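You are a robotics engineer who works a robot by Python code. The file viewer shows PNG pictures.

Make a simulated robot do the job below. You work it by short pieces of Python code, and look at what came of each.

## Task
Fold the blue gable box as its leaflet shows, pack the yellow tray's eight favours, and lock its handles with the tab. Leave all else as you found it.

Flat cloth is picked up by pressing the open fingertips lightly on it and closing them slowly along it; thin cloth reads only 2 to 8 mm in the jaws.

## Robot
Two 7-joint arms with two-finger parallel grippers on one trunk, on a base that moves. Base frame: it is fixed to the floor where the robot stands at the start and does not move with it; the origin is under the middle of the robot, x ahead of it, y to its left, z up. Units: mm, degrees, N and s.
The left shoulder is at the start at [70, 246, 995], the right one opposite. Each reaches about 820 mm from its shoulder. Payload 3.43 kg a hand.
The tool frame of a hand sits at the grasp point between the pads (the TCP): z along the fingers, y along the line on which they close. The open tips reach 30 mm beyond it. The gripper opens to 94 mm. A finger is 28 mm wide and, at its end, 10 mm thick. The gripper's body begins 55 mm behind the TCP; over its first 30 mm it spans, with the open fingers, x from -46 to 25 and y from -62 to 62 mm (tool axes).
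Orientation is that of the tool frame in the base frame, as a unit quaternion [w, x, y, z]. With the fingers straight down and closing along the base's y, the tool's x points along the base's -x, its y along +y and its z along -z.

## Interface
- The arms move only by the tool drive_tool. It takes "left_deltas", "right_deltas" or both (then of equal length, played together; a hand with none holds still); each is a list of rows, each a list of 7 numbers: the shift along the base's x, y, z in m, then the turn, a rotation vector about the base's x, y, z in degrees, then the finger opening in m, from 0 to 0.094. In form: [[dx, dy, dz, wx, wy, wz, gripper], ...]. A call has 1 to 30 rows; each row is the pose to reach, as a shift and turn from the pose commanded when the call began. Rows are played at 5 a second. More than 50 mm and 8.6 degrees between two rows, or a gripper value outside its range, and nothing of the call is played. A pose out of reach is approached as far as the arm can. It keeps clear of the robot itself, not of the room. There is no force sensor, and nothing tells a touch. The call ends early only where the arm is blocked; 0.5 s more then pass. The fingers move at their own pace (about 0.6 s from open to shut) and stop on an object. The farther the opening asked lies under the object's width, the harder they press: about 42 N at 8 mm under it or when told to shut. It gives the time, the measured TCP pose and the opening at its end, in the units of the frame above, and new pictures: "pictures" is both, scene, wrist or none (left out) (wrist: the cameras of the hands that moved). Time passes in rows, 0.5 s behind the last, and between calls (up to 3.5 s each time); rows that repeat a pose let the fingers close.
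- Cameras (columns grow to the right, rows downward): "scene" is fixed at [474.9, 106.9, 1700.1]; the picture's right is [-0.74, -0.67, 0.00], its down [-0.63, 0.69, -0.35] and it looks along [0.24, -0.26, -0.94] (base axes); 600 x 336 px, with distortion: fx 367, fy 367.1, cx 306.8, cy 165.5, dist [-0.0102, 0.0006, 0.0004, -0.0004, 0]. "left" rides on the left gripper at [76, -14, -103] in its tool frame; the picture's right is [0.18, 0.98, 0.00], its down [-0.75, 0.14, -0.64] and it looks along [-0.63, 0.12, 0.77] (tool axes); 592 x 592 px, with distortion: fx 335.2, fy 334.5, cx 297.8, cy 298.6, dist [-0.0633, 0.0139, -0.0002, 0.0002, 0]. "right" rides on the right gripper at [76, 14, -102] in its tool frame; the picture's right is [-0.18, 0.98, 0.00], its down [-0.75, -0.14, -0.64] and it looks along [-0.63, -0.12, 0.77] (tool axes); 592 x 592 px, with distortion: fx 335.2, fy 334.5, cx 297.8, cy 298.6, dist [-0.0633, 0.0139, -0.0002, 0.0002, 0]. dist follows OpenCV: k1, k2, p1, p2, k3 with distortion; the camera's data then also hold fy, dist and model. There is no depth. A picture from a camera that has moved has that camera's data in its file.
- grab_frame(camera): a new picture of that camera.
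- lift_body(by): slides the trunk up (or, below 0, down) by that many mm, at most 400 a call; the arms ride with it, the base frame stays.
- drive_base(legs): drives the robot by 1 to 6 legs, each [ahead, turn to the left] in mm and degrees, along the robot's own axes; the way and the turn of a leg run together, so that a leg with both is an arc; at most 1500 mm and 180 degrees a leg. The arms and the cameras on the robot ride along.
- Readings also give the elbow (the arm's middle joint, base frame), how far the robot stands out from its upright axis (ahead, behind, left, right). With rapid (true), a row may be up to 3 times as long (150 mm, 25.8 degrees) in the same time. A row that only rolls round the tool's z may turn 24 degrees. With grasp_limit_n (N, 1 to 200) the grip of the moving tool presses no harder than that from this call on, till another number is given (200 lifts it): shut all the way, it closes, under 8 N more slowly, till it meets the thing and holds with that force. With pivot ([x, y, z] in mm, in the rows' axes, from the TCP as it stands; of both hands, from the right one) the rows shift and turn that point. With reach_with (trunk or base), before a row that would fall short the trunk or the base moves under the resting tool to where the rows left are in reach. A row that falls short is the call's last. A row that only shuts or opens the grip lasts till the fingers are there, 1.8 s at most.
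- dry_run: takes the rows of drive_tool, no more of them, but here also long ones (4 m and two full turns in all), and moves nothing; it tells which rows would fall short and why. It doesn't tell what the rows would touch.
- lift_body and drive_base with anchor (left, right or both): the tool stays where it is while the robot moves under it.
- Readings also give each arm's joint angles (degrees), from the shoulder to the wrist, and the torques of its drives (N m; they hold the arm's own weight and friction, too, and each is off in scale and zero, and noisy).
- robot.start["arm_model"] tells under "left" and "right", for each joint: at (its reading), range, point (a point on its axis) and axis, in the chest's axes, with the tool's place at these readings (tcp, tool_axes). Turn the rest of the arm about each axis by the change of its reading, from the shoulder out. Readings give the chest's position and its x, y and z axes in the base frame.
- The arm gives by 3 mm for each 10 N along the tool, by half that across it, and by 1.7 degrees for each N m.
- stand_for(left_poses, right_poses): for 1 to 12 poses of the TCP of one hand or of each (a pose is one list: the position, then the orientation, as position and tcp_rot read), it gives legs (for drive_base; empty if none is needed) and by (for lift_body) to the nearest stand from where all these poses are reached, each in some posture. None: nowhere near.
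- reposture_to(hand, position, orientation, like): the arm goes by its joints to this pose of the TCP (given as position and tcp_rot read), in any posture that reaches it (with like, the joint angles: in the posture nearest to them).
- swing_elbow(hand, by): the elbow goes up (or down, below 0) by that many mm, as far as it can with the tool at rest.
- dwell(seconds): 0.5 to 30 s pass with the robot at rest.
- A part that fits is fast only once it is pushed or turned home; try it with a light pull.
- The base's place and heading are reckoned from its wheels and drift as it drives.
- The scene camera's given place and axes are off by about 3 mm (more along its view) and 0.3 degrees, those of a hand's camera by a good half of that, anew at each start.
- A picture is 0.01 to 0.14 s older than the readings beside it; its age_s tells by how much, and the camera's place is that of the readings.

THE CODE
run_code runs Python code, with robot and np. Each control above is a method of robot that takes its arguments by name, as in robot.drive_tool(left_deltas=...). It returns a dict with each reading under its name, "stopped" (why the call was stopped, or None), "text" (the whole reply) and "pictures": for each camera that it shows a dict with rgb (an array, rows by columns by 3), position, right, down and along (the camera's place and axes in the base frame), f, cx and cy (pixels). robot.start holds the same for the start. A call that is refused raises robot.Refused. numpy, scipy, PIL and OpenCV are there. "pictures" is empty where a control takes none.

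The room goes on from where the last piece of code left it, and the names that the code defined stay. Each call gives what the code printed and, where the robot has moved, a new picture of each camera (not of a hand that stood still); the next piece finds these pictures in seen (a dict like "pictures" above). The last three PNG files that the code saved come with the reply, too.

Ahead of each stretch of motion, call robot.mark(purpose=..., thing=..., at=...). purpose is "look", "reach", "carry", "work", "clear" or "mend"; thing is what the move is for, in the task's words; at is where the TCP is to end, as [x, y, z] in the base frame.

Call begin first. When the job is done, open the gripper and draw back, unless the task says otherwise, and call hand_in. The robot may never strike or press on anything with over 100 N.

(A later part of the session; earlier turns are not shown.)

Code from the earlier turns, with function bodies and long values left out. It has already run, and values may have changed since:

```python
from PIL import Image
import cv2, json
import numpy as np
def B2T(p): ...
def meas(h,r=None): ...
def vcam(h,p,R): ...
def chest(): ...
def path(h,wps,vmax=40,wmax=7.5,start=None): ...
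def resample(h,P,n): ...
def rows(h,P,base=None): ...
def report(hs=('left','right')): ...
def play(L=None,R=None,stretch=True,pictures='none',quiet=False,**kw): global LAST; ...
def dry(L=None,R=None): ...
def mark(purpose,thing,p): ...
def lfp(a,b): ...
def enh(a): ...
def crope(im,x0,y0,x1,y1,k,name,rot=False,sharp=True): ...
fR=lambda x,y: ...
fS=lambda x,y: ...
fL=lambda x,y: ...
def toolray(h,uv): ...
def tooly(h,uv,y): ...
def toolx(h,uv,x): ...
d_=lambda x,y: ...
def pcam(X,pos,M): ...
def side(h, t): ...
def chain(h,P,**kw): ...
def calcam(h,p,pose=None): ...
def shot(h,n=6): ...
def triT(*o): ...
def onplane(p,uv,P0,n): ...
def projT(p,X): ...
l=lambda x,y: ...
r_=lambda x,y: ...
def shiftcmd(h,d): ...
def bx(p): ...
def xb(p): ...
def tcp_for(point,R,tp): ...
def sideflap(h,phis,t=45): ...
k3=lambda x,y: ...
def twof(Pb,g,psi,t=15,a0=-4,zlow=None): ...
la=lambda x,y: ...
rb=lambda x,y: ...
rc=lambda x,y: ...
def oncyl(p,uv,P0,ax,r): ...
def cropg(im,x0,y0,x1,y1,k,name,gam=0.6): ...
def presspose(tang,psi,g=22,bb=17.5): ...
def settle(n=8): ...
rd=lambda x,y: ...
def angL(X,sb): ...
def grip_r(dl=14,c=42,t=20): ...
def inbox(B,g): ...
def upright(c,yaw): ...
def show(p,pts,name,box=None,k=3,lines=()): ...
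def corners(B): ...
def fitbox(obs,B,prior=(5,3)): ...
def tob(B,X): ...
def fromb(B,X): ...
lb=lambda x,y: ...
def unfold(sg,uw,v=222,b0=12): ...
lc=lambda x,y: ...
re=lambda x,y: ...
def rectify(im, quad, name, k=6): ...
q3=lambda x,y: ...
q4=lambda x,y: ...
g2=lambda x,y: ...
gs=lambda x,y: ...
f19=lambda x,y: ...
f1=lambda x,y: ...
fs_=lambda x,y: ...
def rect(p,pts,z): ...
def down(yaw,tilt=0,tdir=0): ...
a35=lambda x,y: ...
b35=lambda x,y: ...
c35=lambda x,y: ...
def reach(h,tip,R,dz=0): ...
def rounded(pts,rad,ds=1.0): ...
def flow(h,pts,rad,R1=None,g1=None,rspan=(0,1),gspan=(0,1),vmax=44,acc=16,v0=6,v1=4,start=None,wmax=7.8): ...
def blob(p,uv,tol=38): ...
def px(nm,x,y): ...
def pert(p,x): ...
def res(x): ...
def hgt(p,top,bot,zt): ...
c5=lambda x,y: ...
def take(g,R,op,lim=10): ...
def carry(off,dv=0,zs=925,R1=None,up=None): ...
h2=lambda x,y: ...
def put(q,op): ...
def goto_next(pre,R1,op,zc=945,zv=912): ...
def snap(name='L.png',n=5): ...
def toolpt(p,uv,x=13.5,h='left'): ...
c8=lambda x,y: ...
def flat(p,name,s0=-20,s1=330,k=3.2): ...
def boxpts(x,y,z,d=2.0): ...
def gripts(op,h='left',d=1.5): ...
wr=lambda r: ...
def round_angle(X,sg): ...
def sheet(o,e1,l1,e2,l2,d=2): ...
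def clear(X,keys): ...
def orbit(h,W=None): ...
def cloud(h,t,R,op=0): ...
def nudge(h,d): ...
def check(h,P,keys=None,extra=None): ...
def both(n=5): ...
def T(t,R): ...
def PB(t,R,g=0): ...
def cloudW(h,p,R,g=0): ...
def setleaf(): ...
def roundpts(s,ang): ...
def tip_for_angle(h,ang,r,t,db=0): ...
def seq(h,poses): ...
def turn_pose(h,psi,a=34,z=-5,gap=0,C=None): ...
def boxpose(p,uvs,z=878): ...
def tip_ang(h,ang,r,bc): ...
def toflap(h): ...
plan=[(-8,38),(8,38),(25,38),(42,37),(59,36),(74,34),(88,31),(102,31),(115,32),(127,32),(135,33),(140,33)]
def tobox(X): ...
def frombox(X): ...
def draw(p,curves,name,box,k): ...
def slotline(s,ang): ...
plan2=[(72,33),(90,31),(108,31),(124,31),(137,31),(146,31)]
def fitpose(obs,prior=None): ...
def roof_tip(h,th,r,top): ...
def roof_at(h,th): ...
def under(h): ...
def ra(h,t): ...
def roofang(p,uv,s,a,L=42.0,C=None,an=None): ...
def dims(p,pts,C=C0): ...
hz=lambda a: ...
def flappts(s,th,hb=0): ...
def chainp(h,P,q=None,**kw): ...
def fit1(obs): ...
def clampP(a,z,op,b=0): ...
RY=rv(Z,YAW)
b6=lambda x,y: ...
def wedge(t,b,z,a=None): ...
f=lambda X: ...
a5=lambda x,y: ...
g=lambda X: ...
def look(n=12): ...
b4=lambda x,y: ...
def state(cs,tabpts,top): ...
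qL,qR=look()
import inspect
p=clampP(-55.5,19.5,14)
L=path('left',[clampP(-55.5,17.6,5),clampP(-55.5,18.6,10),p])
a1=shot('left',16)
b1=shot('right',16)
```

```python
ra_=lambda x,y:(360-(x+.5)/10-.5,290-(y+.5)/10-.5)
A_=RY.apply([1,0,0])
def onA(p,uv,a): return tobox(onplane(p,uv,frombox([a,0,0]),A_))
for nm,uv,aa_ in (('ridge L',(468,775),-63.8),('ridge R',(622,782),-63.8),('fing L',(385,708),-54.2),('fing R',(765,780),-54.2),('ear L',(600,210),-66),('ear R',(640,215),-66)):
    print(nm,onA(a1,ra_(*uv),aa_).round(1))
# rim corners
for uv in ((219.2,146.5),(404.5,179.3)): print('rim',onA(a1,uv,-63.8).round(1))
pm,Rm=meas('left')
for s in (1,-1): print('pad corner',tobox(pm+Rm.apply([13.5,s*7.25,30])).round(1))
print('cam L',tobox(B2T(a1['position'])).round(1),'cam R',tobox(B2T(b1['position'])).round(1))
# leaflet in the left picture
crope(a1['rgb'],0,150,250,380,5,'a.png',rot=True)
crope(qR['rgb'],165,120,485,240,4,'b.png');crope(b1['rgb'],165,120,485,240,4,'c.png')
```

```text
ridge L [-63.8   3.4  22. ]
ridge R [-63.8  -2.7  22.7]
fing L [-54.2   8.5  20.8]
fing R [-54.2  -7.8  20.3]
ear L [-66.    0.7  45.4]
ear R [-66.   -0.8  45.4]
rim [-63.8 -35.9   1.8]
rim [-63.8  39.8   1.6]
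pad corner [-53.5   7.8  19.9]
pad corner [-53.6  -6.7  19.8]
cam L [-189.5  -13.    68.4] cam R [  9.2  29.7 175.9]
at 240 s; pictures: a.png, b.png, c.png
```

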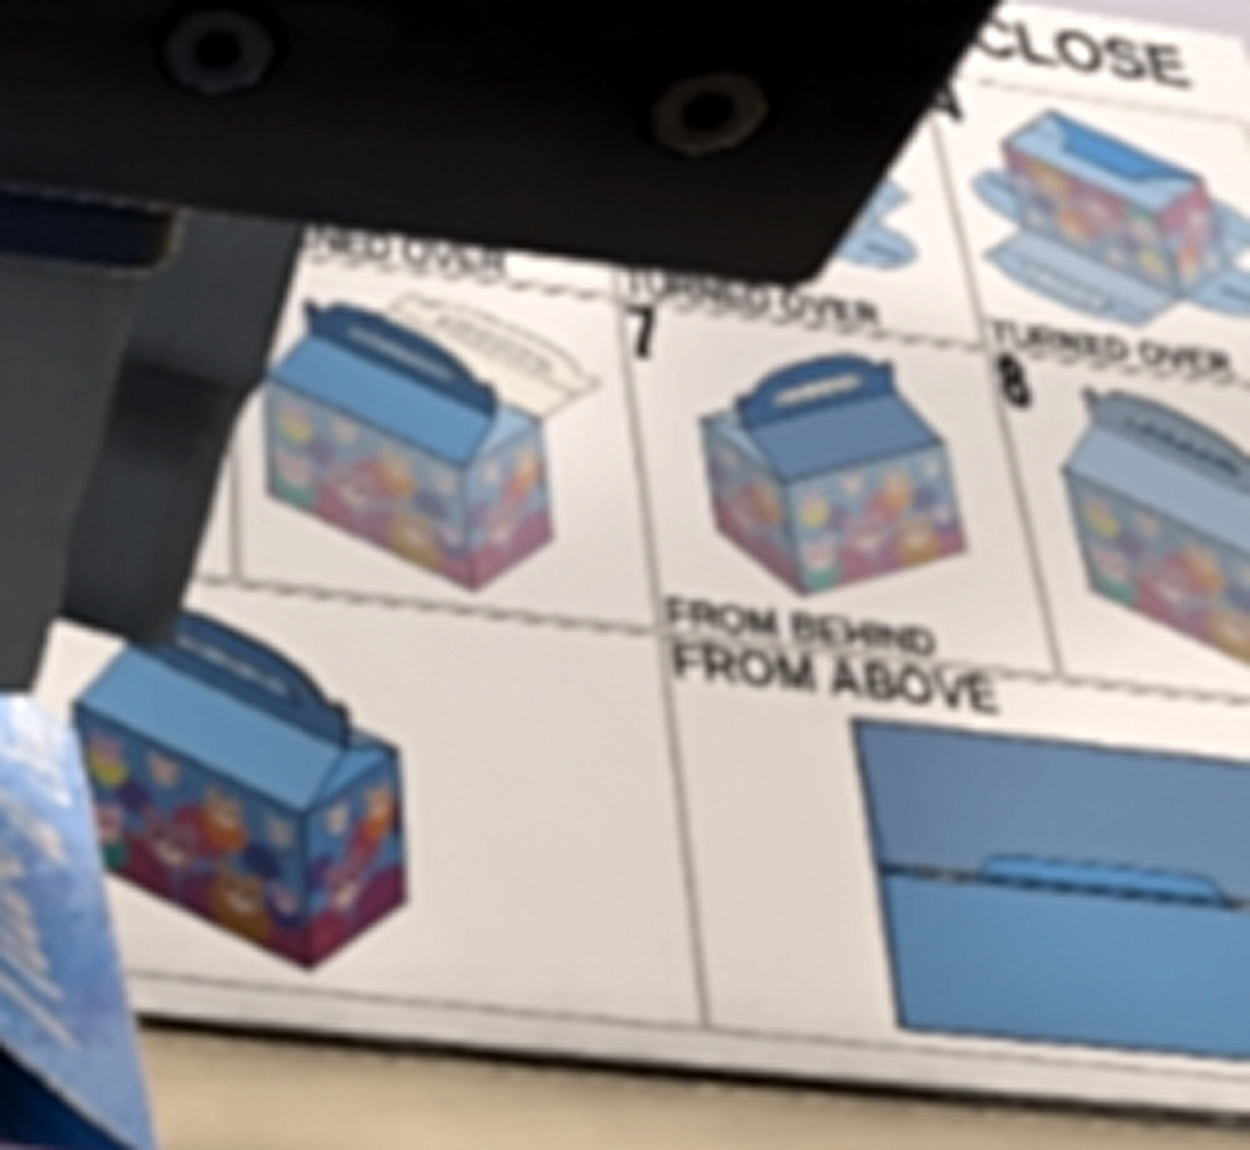

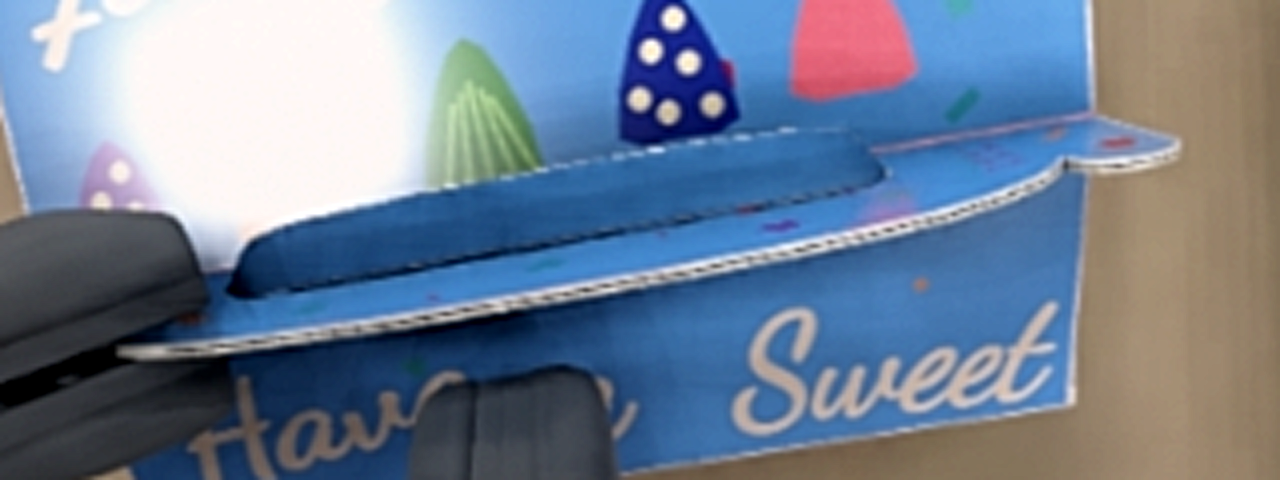

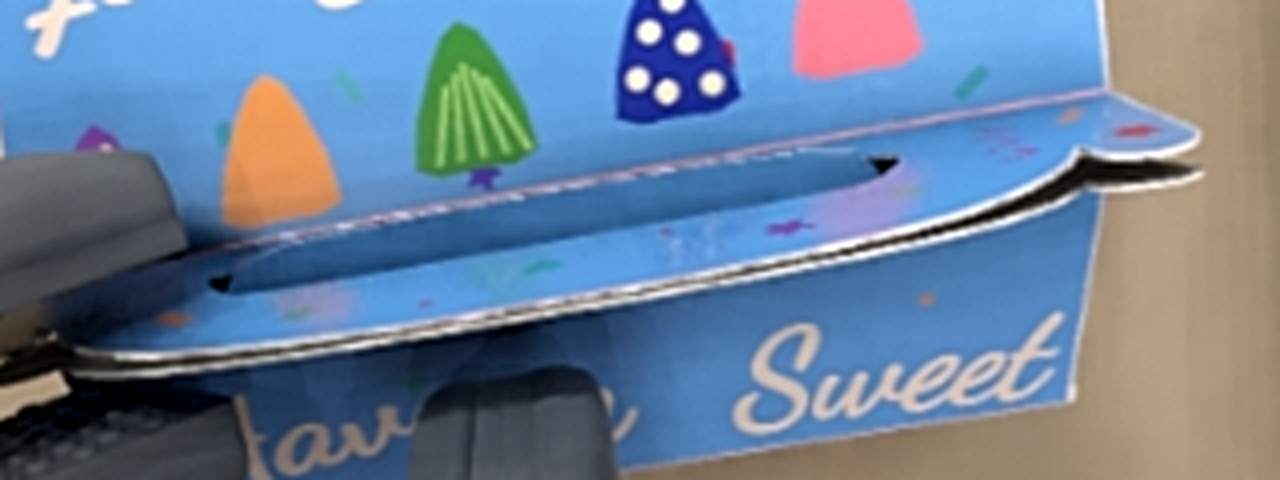

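```python
p=clampP(-56.5,22.7,14)
L=path('left',[(p[0],p[1],p[2],1.7)])
mark('clear','handles of the gable box',p[0])
play(L=L)
a2=shot('left',16);b2=shot('right',16)
crope(a2['rgb'],250,170,360,290,10,'a.png',rot=True)
crope(b2['rgb'],165,120,485,240,4,'c.png')
pm,Rm=meas('left')
for s in (1,-1): print('pad corner',tobox(pm+Rm.apply([13.5,s*7.25,30])).round(1))
```

```text
t 240.4 chest z 1256.9
left at [628.7 238.8 932.7] err [-0.  -0.9  0.4] rot err [ 0.3 -0.  -0.2] w 14.5 q [103.4, 0.7, 46.4, 111.2, 16.2, 77.4, -72.1]
pad corner [-55.9   7.1  23.2]
pad corner [-55.9  -7.4  23.1]
at 241 s; pictures: scene, left, a.png, c.png
```

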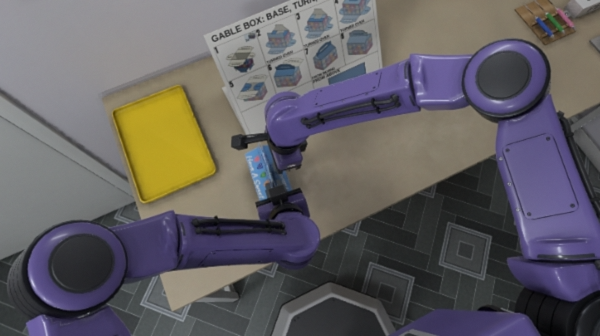

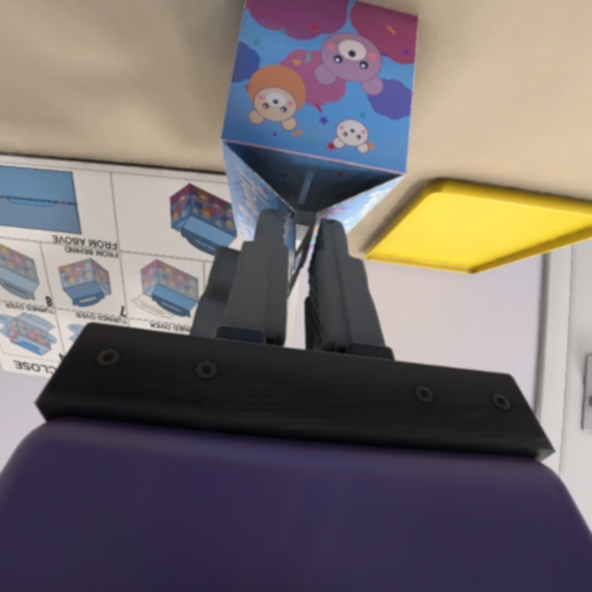

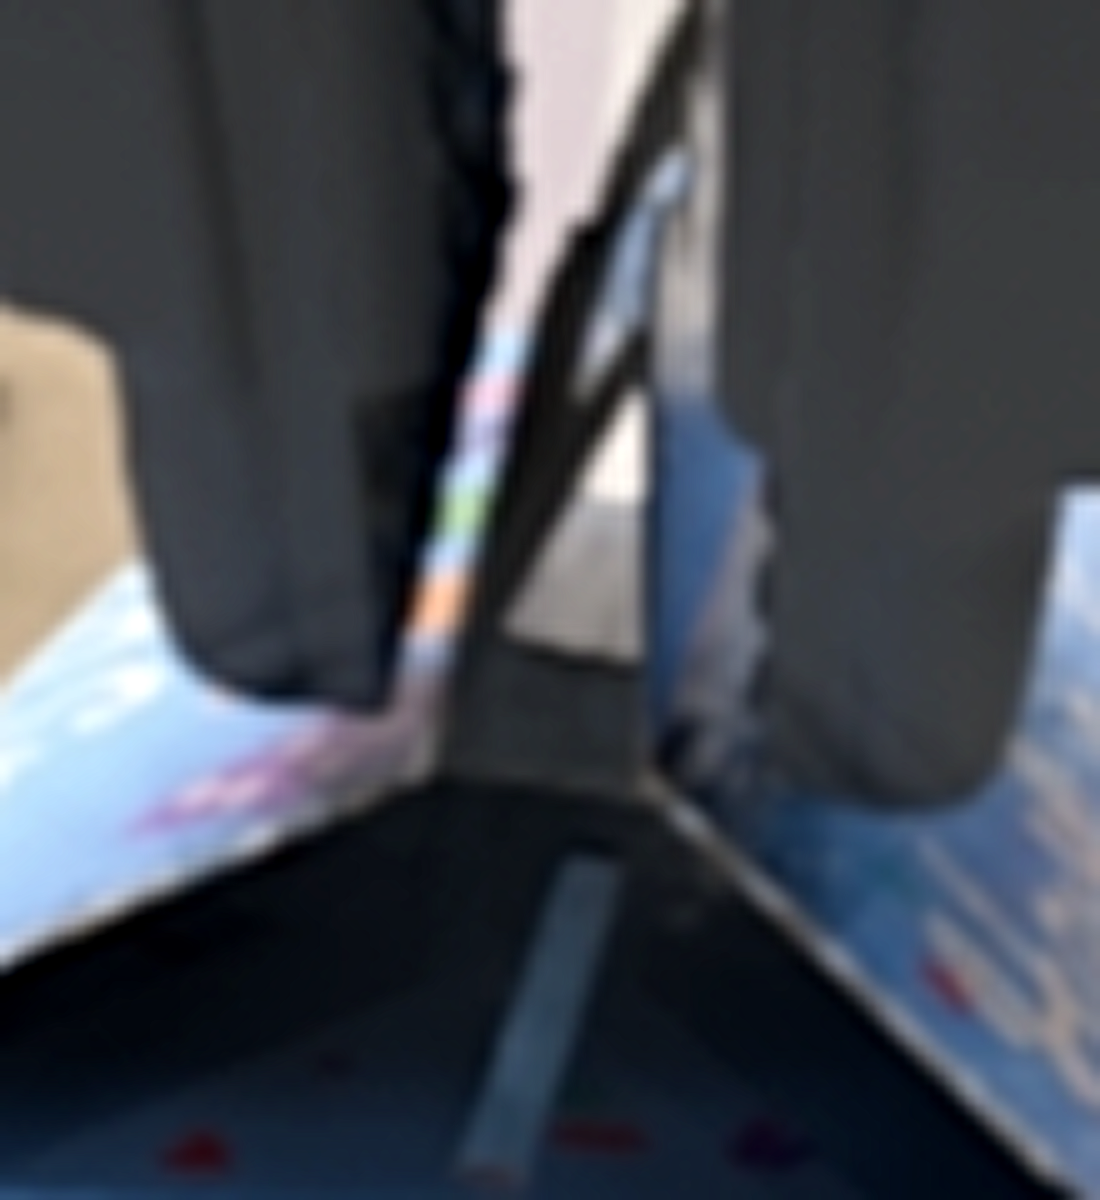

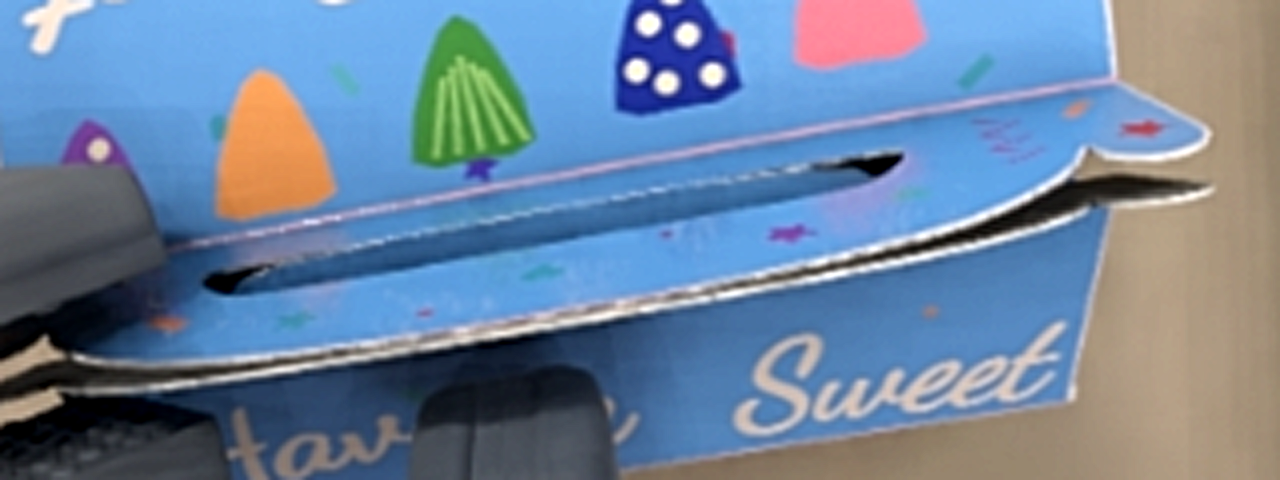

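```python
pics={k:v for k,v in globals().items() if isinstance(v,dict) and 'rgb' in v and 'position' in v}
for k,v in pics.items(): print(k,tobox(B2T(v['position'])).round(),end=' | ')
def sheetof(names,fn,k=1):
    ims=[cv2.putText(np.ascontiguousarray(enh(pics[n]['rgb'])),n,(10,30),0,1,(255,0,0),2) for n in names]
    while len(ims)%3: ims.append(ims[0]*0)
    Image.fromarray(np.vstack([np.hstack(ims[i:i+3]) for i in range(0,len(ims),3)])).save(fn)
sheetof([n for n in ('pTab','cL','cR','kL','kR','wL','wR','tR','qR') if n in pics],'a.png')
```

```text
S0 [-297.   12.  821.] | L0 [-383.  119.  255.] | R0 [-387. -273.  258.] | Sa [-297.   12.  821.] | a [-190.  -13.   68.] | R1 [-193.  -97.  258.] | L1 [-44. 264. 256.] | S1 [-297.   12.  821.] | R2 [ -78. -219.  220.] | b [  9.  30. 176.] | L3 [-46. 170. 201.] | R3 [ -16. -114.  202.] | S3 [-297.   12.  821.] | L4 [-51. 133. 185.] | R4 [-21. -75. 187.] | L5 [-45. 100. 145.] | R5 [-26. -43. 147.] | L6 [-52. 128. 195.] | R6 [-23. -70. 197.] | L7 [-53. 161.  71.] | L8 [-54. 162.  70.] | R8 [-25.  79. 214.] | pL [108. 280. 197.] | L9 [-50. 151.  71.] | R9 [-25.  79. 214.] | L10 [-51. 151.  71.] | R10 [-24.  78. 151.] | L11 [-51. 151.  71.] | R11 [-39.  76. 151.] | L12 [-52. 149.  70.] | R12 [-40.  76. 155.] | L12b [-52. 149.  70.] | _ [-52. 153.  73.] | L13 [-52. 149.  70.] | R13 [-41.  75. 162.] | L14 [-52. 149.  70.] | R14 [-59.  73. 147.] | L15 [-52. 149.  70.] | R15 [-37.  78. 164.] | L16 [-52. 149.  70.] | R16 [-37.  78. 164.] | L17 [-52. 149.  70.] | R17 [-36.  78. 163.] | L18 [-52. 149.  70.] | R18 [-42.  79. 210.] | L19 [-51. 151.  97.] | R19 [  -4. -213.  212.] | L20 [-69. 146. -10.] | R20 [  -4. -212.  212.] | R21 [ -14. -117.  210.] | R22 [ -13. -118.  209.] | L22 [-77. 231.  -8.] | L23 [ 83.  19. 186.] | R23 [-140.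  -33.   68.] | R24 [-140.  -33.   68.] | L24 [124.  19.  92.] | R25 [-140.  -33.   68.] | R26 [-140.  -33.   68.] | L26 [32.  7. 94.] | R27 [-140.  -33.   68.] | L27 [ 70.  14. 128.] | R28 [-139.  -32.   82.] | L28 [ 71.  13. 127.] | L29 [75. 23. 54.] | R30 [-141.  -33.   81.] | L30 [ 68.  14. 127.] | R2c [ -77. -219.  222.] | L31 [-18.  63.  54.] | R31 [-140.  -33.   69.] | R32 [-139.  -33.   82.] | L32 [-20.  57. 158.] | R33 [ 145. -314.  215.] | L33 [-19.  56. 158.] | L34 [-19.  56. 158.] | L35 [108. 280. 197.] | R35 [ -36. -270.  186.] | pR [ -35. -269.  187.] | pS [-297.   12.  821.] | pW [254. 254.  96.] | R19c [  -4. -213.  211.] | pLc [108. 281. 197.] | pWc [253. 254.  96.] | pB [-23. 100. 129.] | pI [-20.  70.  58.] | pP [ 77. 192.  93.] | pY [216. 353.  79.] | pRa [212. 276.  95.] | pCr [171. 312.  93.] | pTo [122. 191.  94.] | pTop [-72. -24. 146.] | pCh [141. 344.  96.] | pFull [-24. 104. 140.] | qL [-191.  -15.   67.] | qR [  9.  30. 176.] | pTab [  15. -171.   95.] | cL [-10. 163.  23.] | cR [ 18. -88. 153.] | kL [-191.  -14.   66.] | kR [  15. -112.  190.] | wL [-191.  -14.   66.] | wR [  8.  -9. 181.] | tR [  8.  43. 168.] | a1 [-190.  -13.   68.] | b1 [  9.  30. 176.] | a2 [-192.  -14.   72.] | b2 [  9.  30. 176.] |
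at 241 s; pictures: a.png
```

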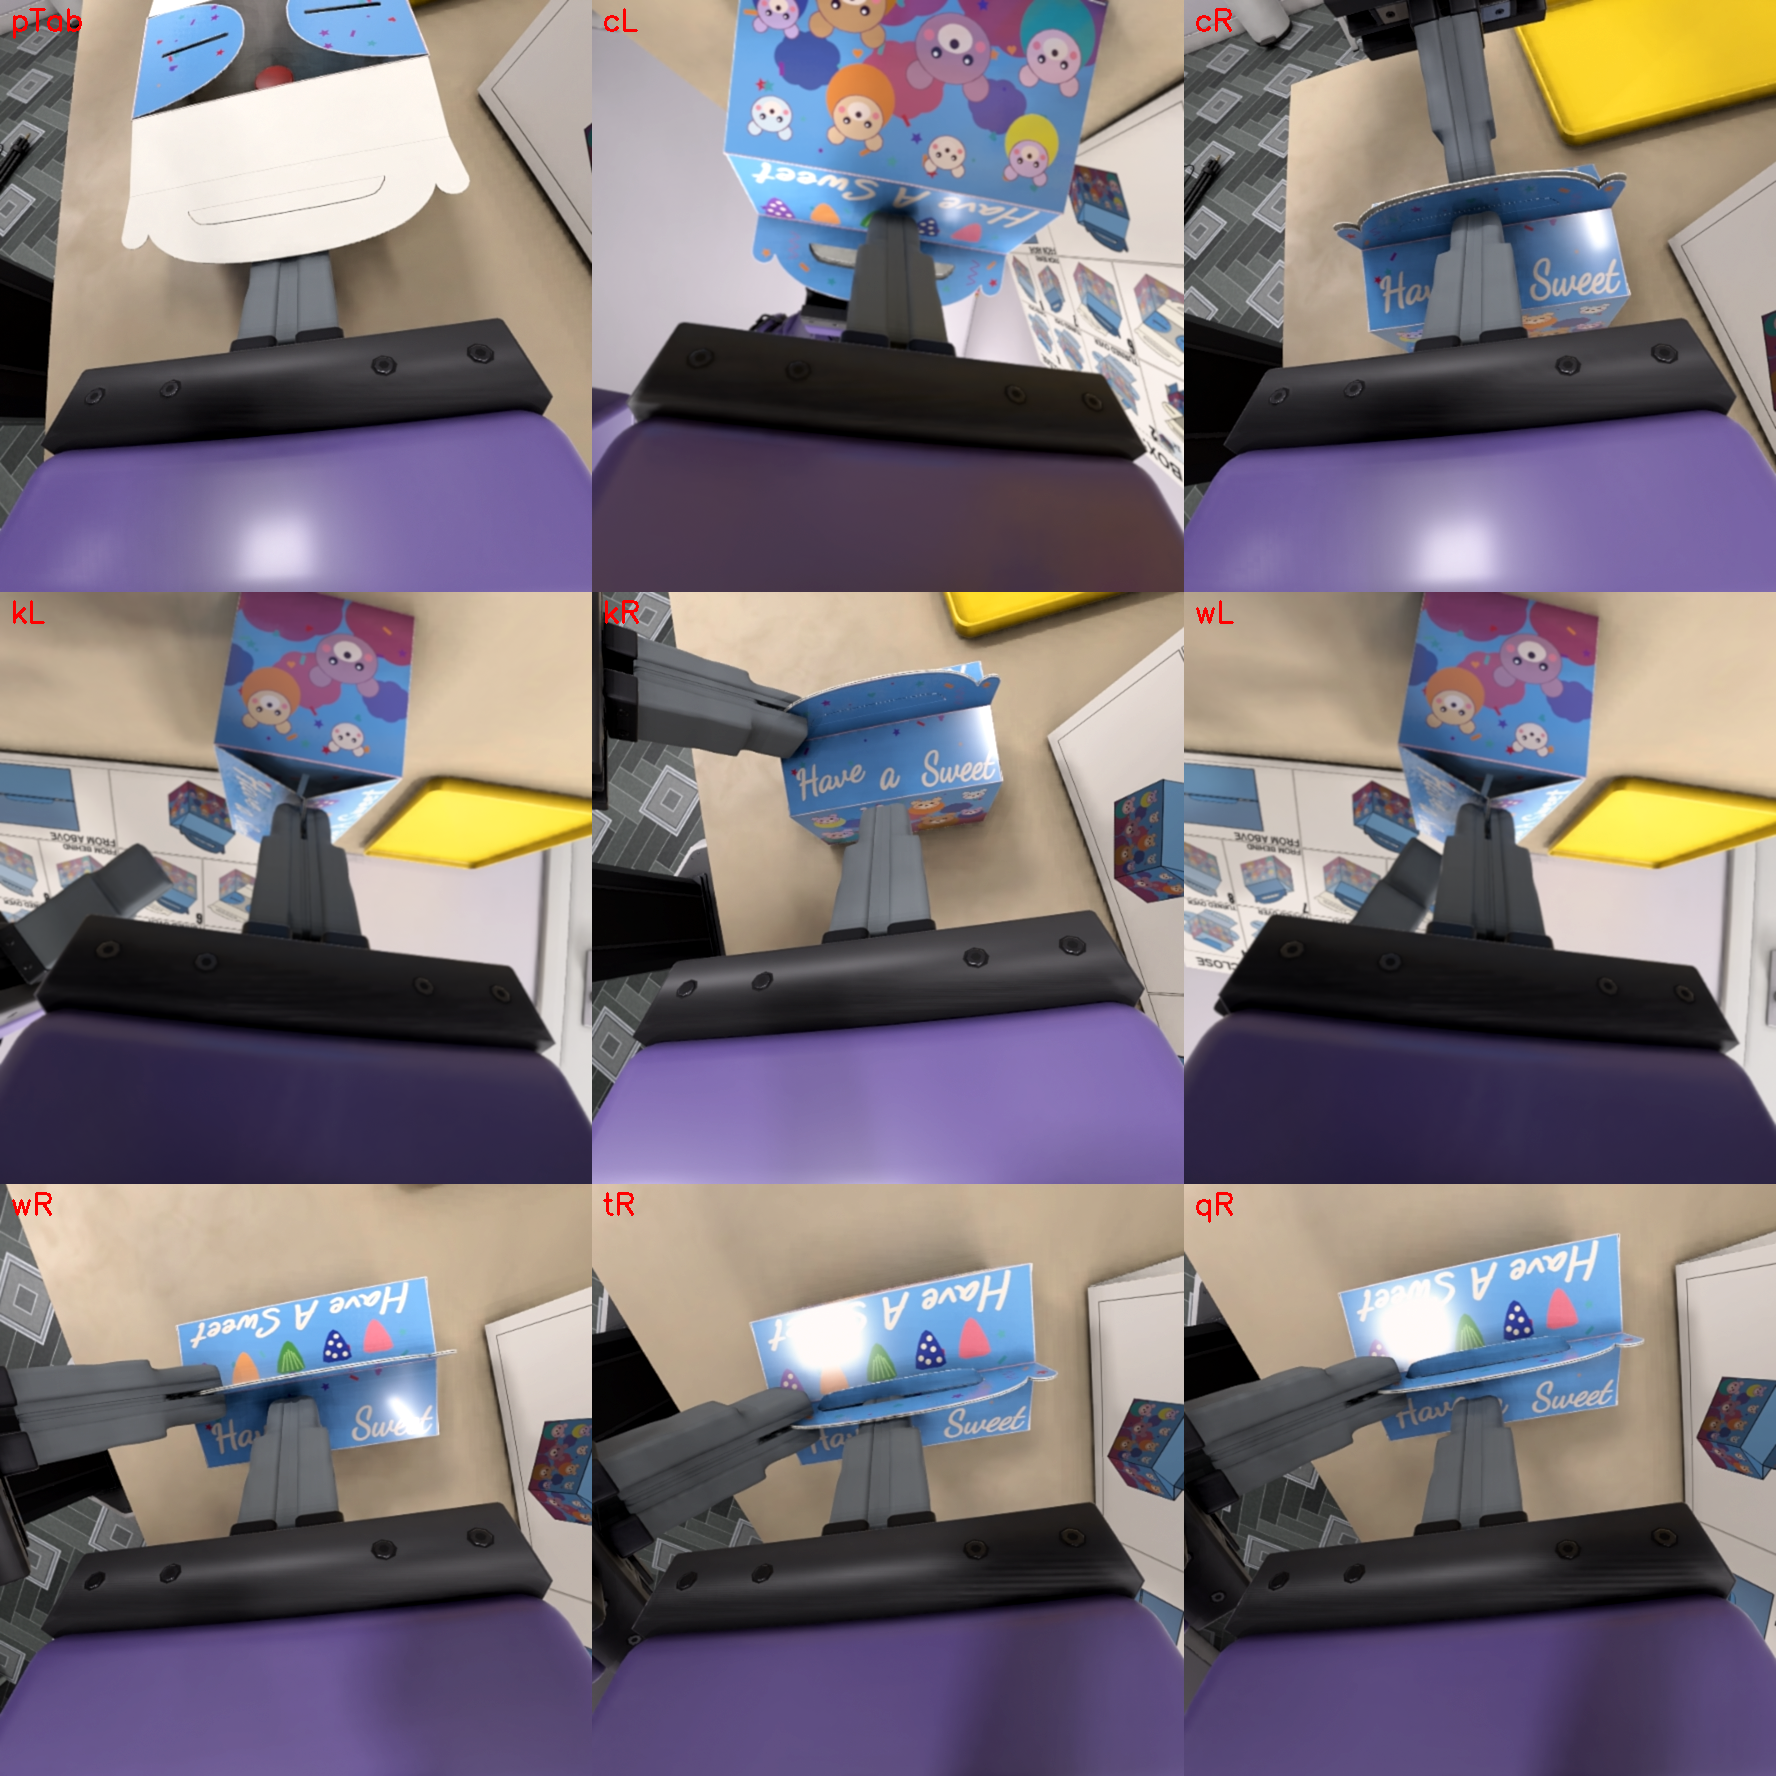

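```python
names=['R1','R2c','R33','R35','R19','R21','R23','R31','L7']
sheetof(names,'a.png')
crope(pics['pTab']['rgb'],110,110,480,280,4,'b.png')
crope(pics['cL']['rgb'],150,190,430,310,5,'c.png')
```

```text
at 241 s; pictures: a.png, b.png, c.png
```

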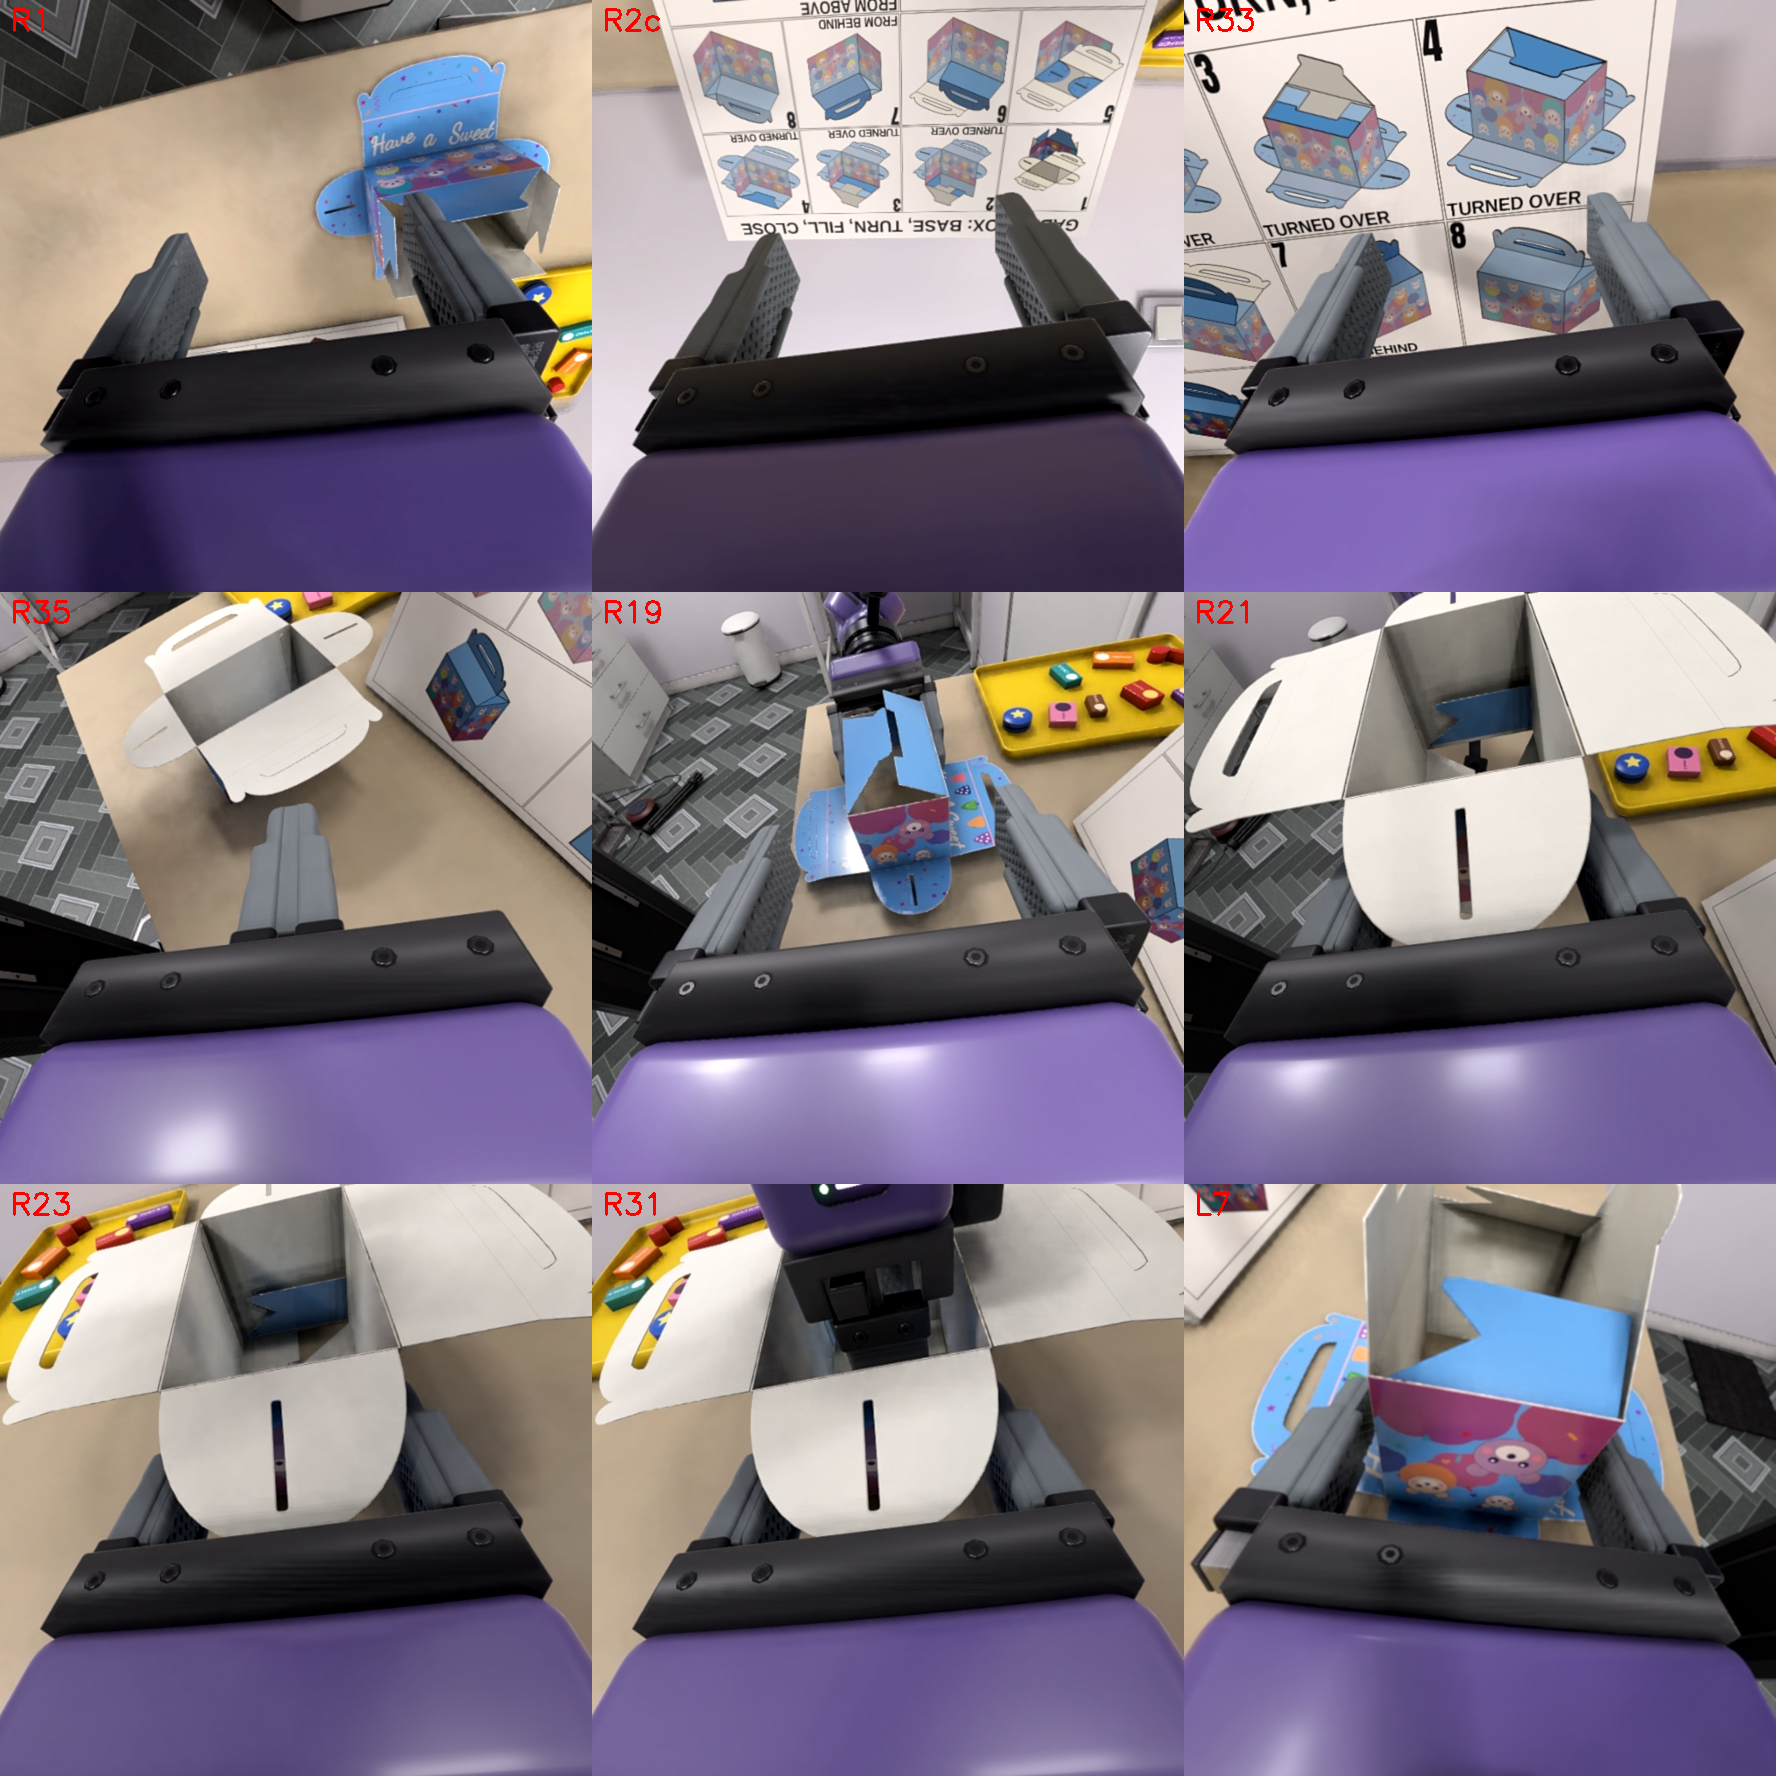

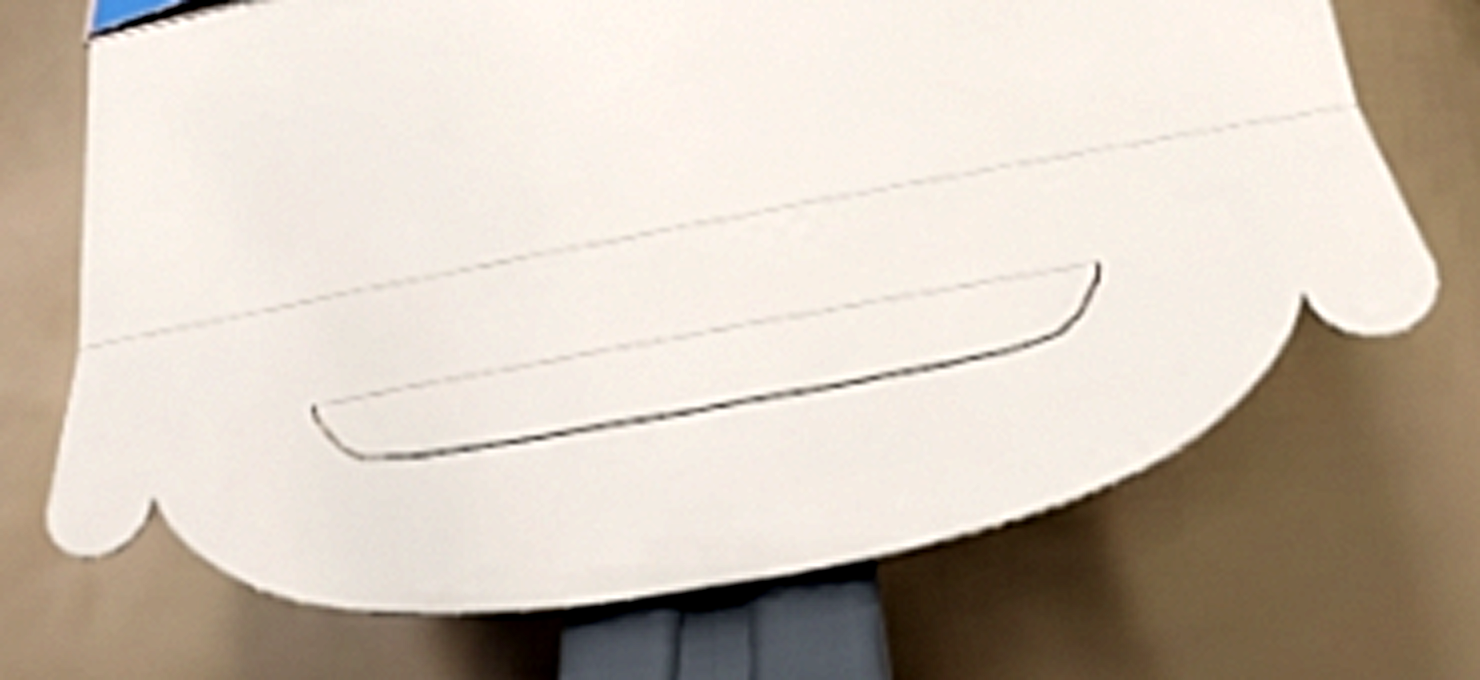

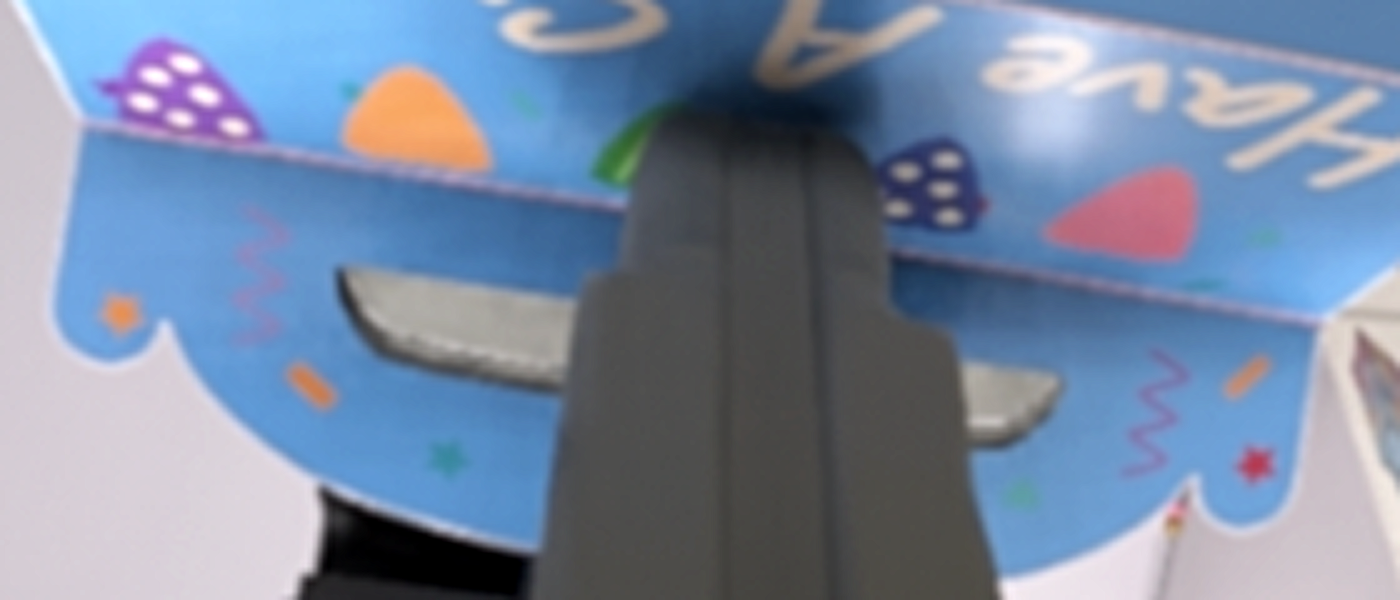

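```python
crope(pics['R33']['rgb'],265,210,430,345,8,'a.png')
crope(pics['R35']['rgb'],410,20,530,160,8,'b.png')
# view from above, averaged over the left pictures
crope(a2['rgb'],0,155,100,245,12,'c.png',rot=True)
```

```text
at 241 s; pictures: a.png, b.png, c.png
```

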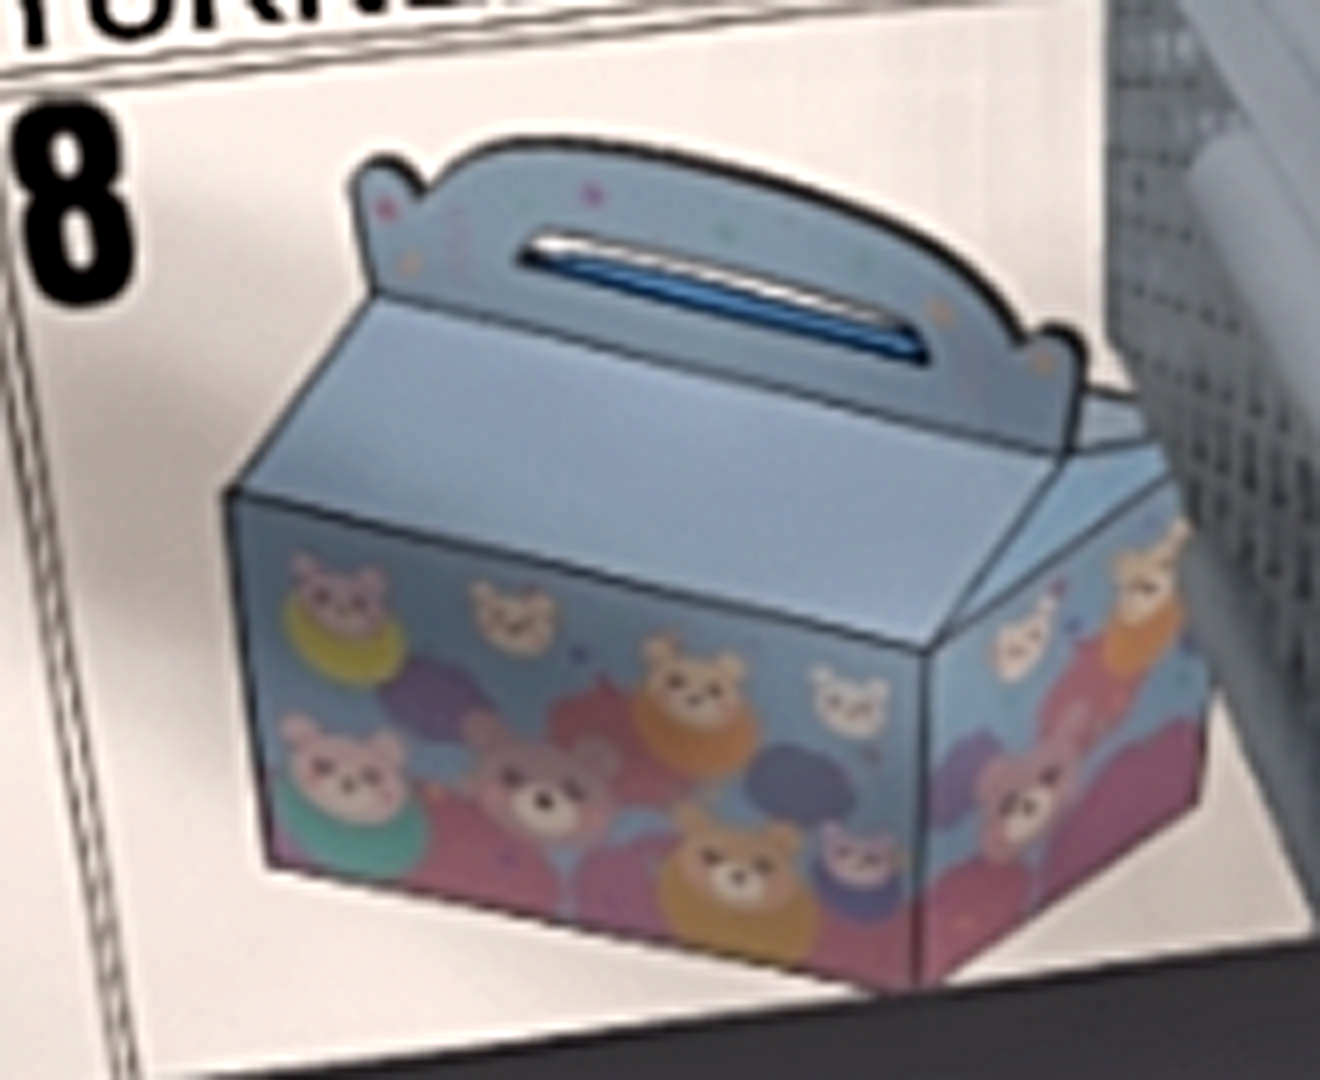

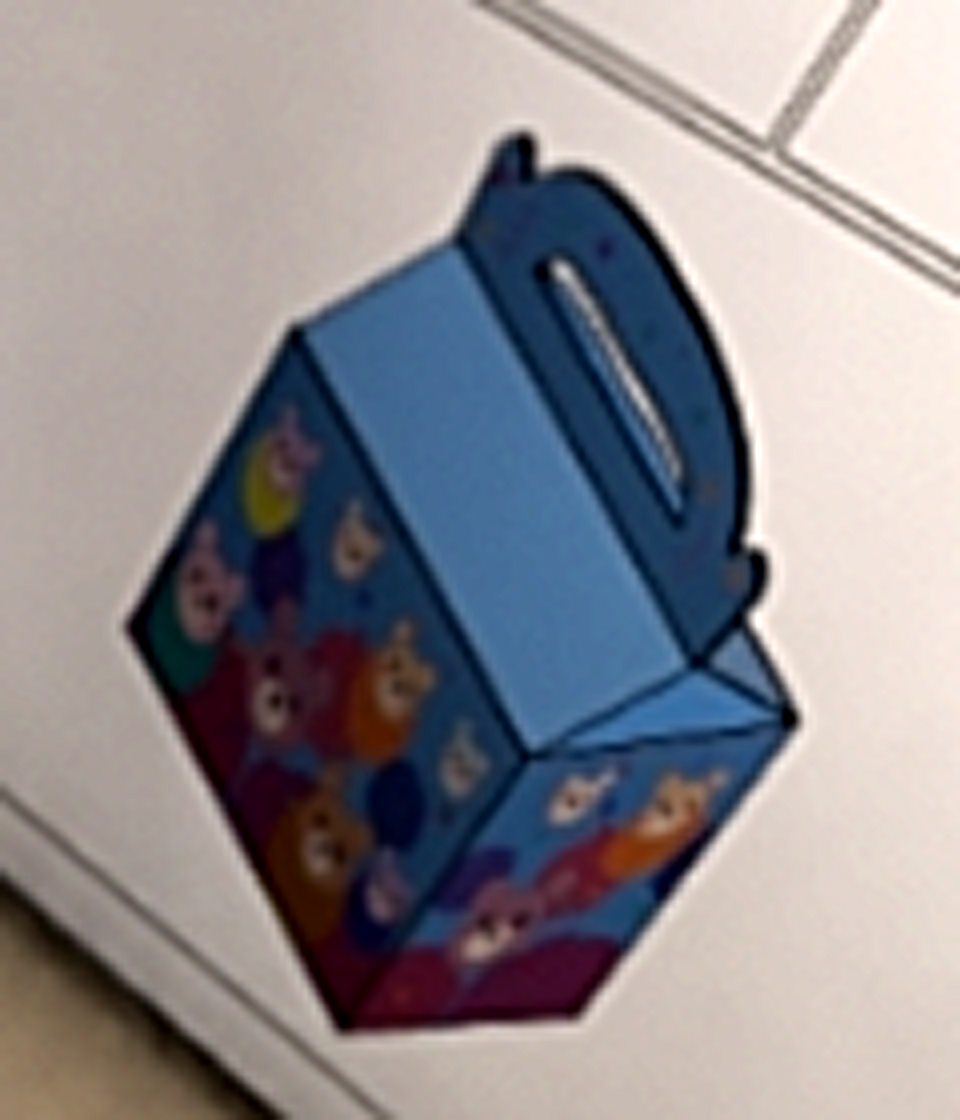

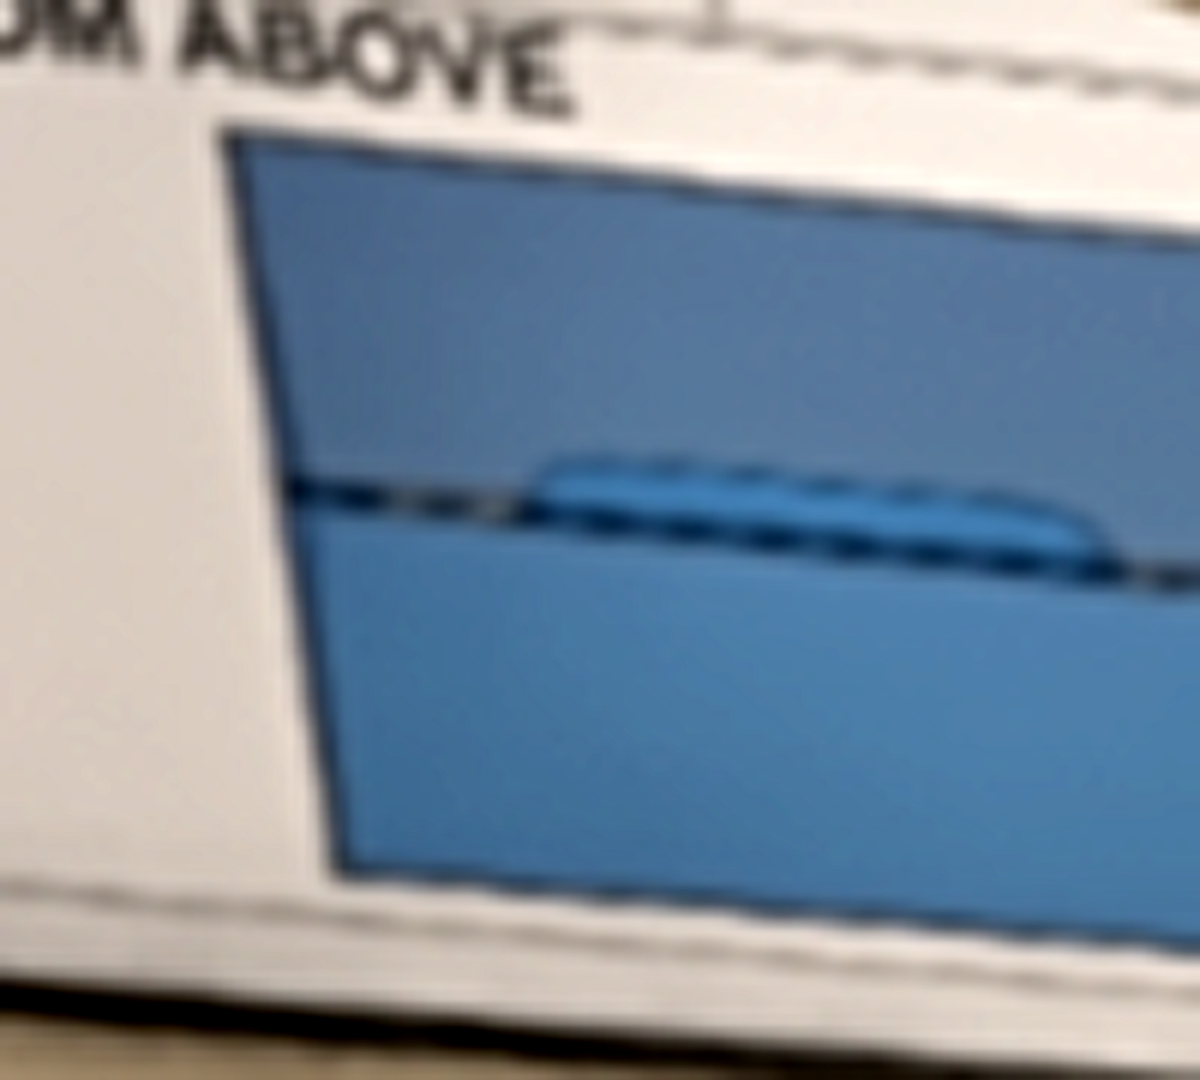

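```python
import linecache
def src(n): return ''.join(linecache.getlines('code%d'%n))
print([ (f.__name__,f.__code__.co_filename) for f in (round_angle,tip_for_angle,plan,plan2,roof_at,wedge,clampP,look,state)])
n0=int(plan2.__code__.co_filename[4:])
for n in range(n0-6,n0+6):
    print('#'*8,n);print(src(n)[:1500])
```

```text
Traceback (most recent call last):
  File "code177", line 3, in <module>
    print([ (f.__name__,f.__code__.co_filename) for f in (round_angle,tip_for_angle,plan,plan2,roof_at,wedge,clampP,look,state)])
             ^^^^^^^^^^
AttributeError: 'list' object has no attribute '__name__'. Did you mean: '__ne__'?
at 241 s; pictures: none, as the robot has not moved
```

```python
n0=int(plan2.__code__.co_filename[4:]);print(n0)
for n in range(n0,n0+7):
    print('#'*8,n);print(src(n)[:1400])
```

```text
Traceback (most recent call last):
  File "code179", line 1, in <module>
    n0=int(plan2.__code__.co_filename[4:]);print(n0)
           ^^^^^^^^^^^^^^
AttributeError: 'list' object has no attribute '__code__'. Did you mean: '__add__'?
at 241 s; pictures: none, as the robot has not moved
```

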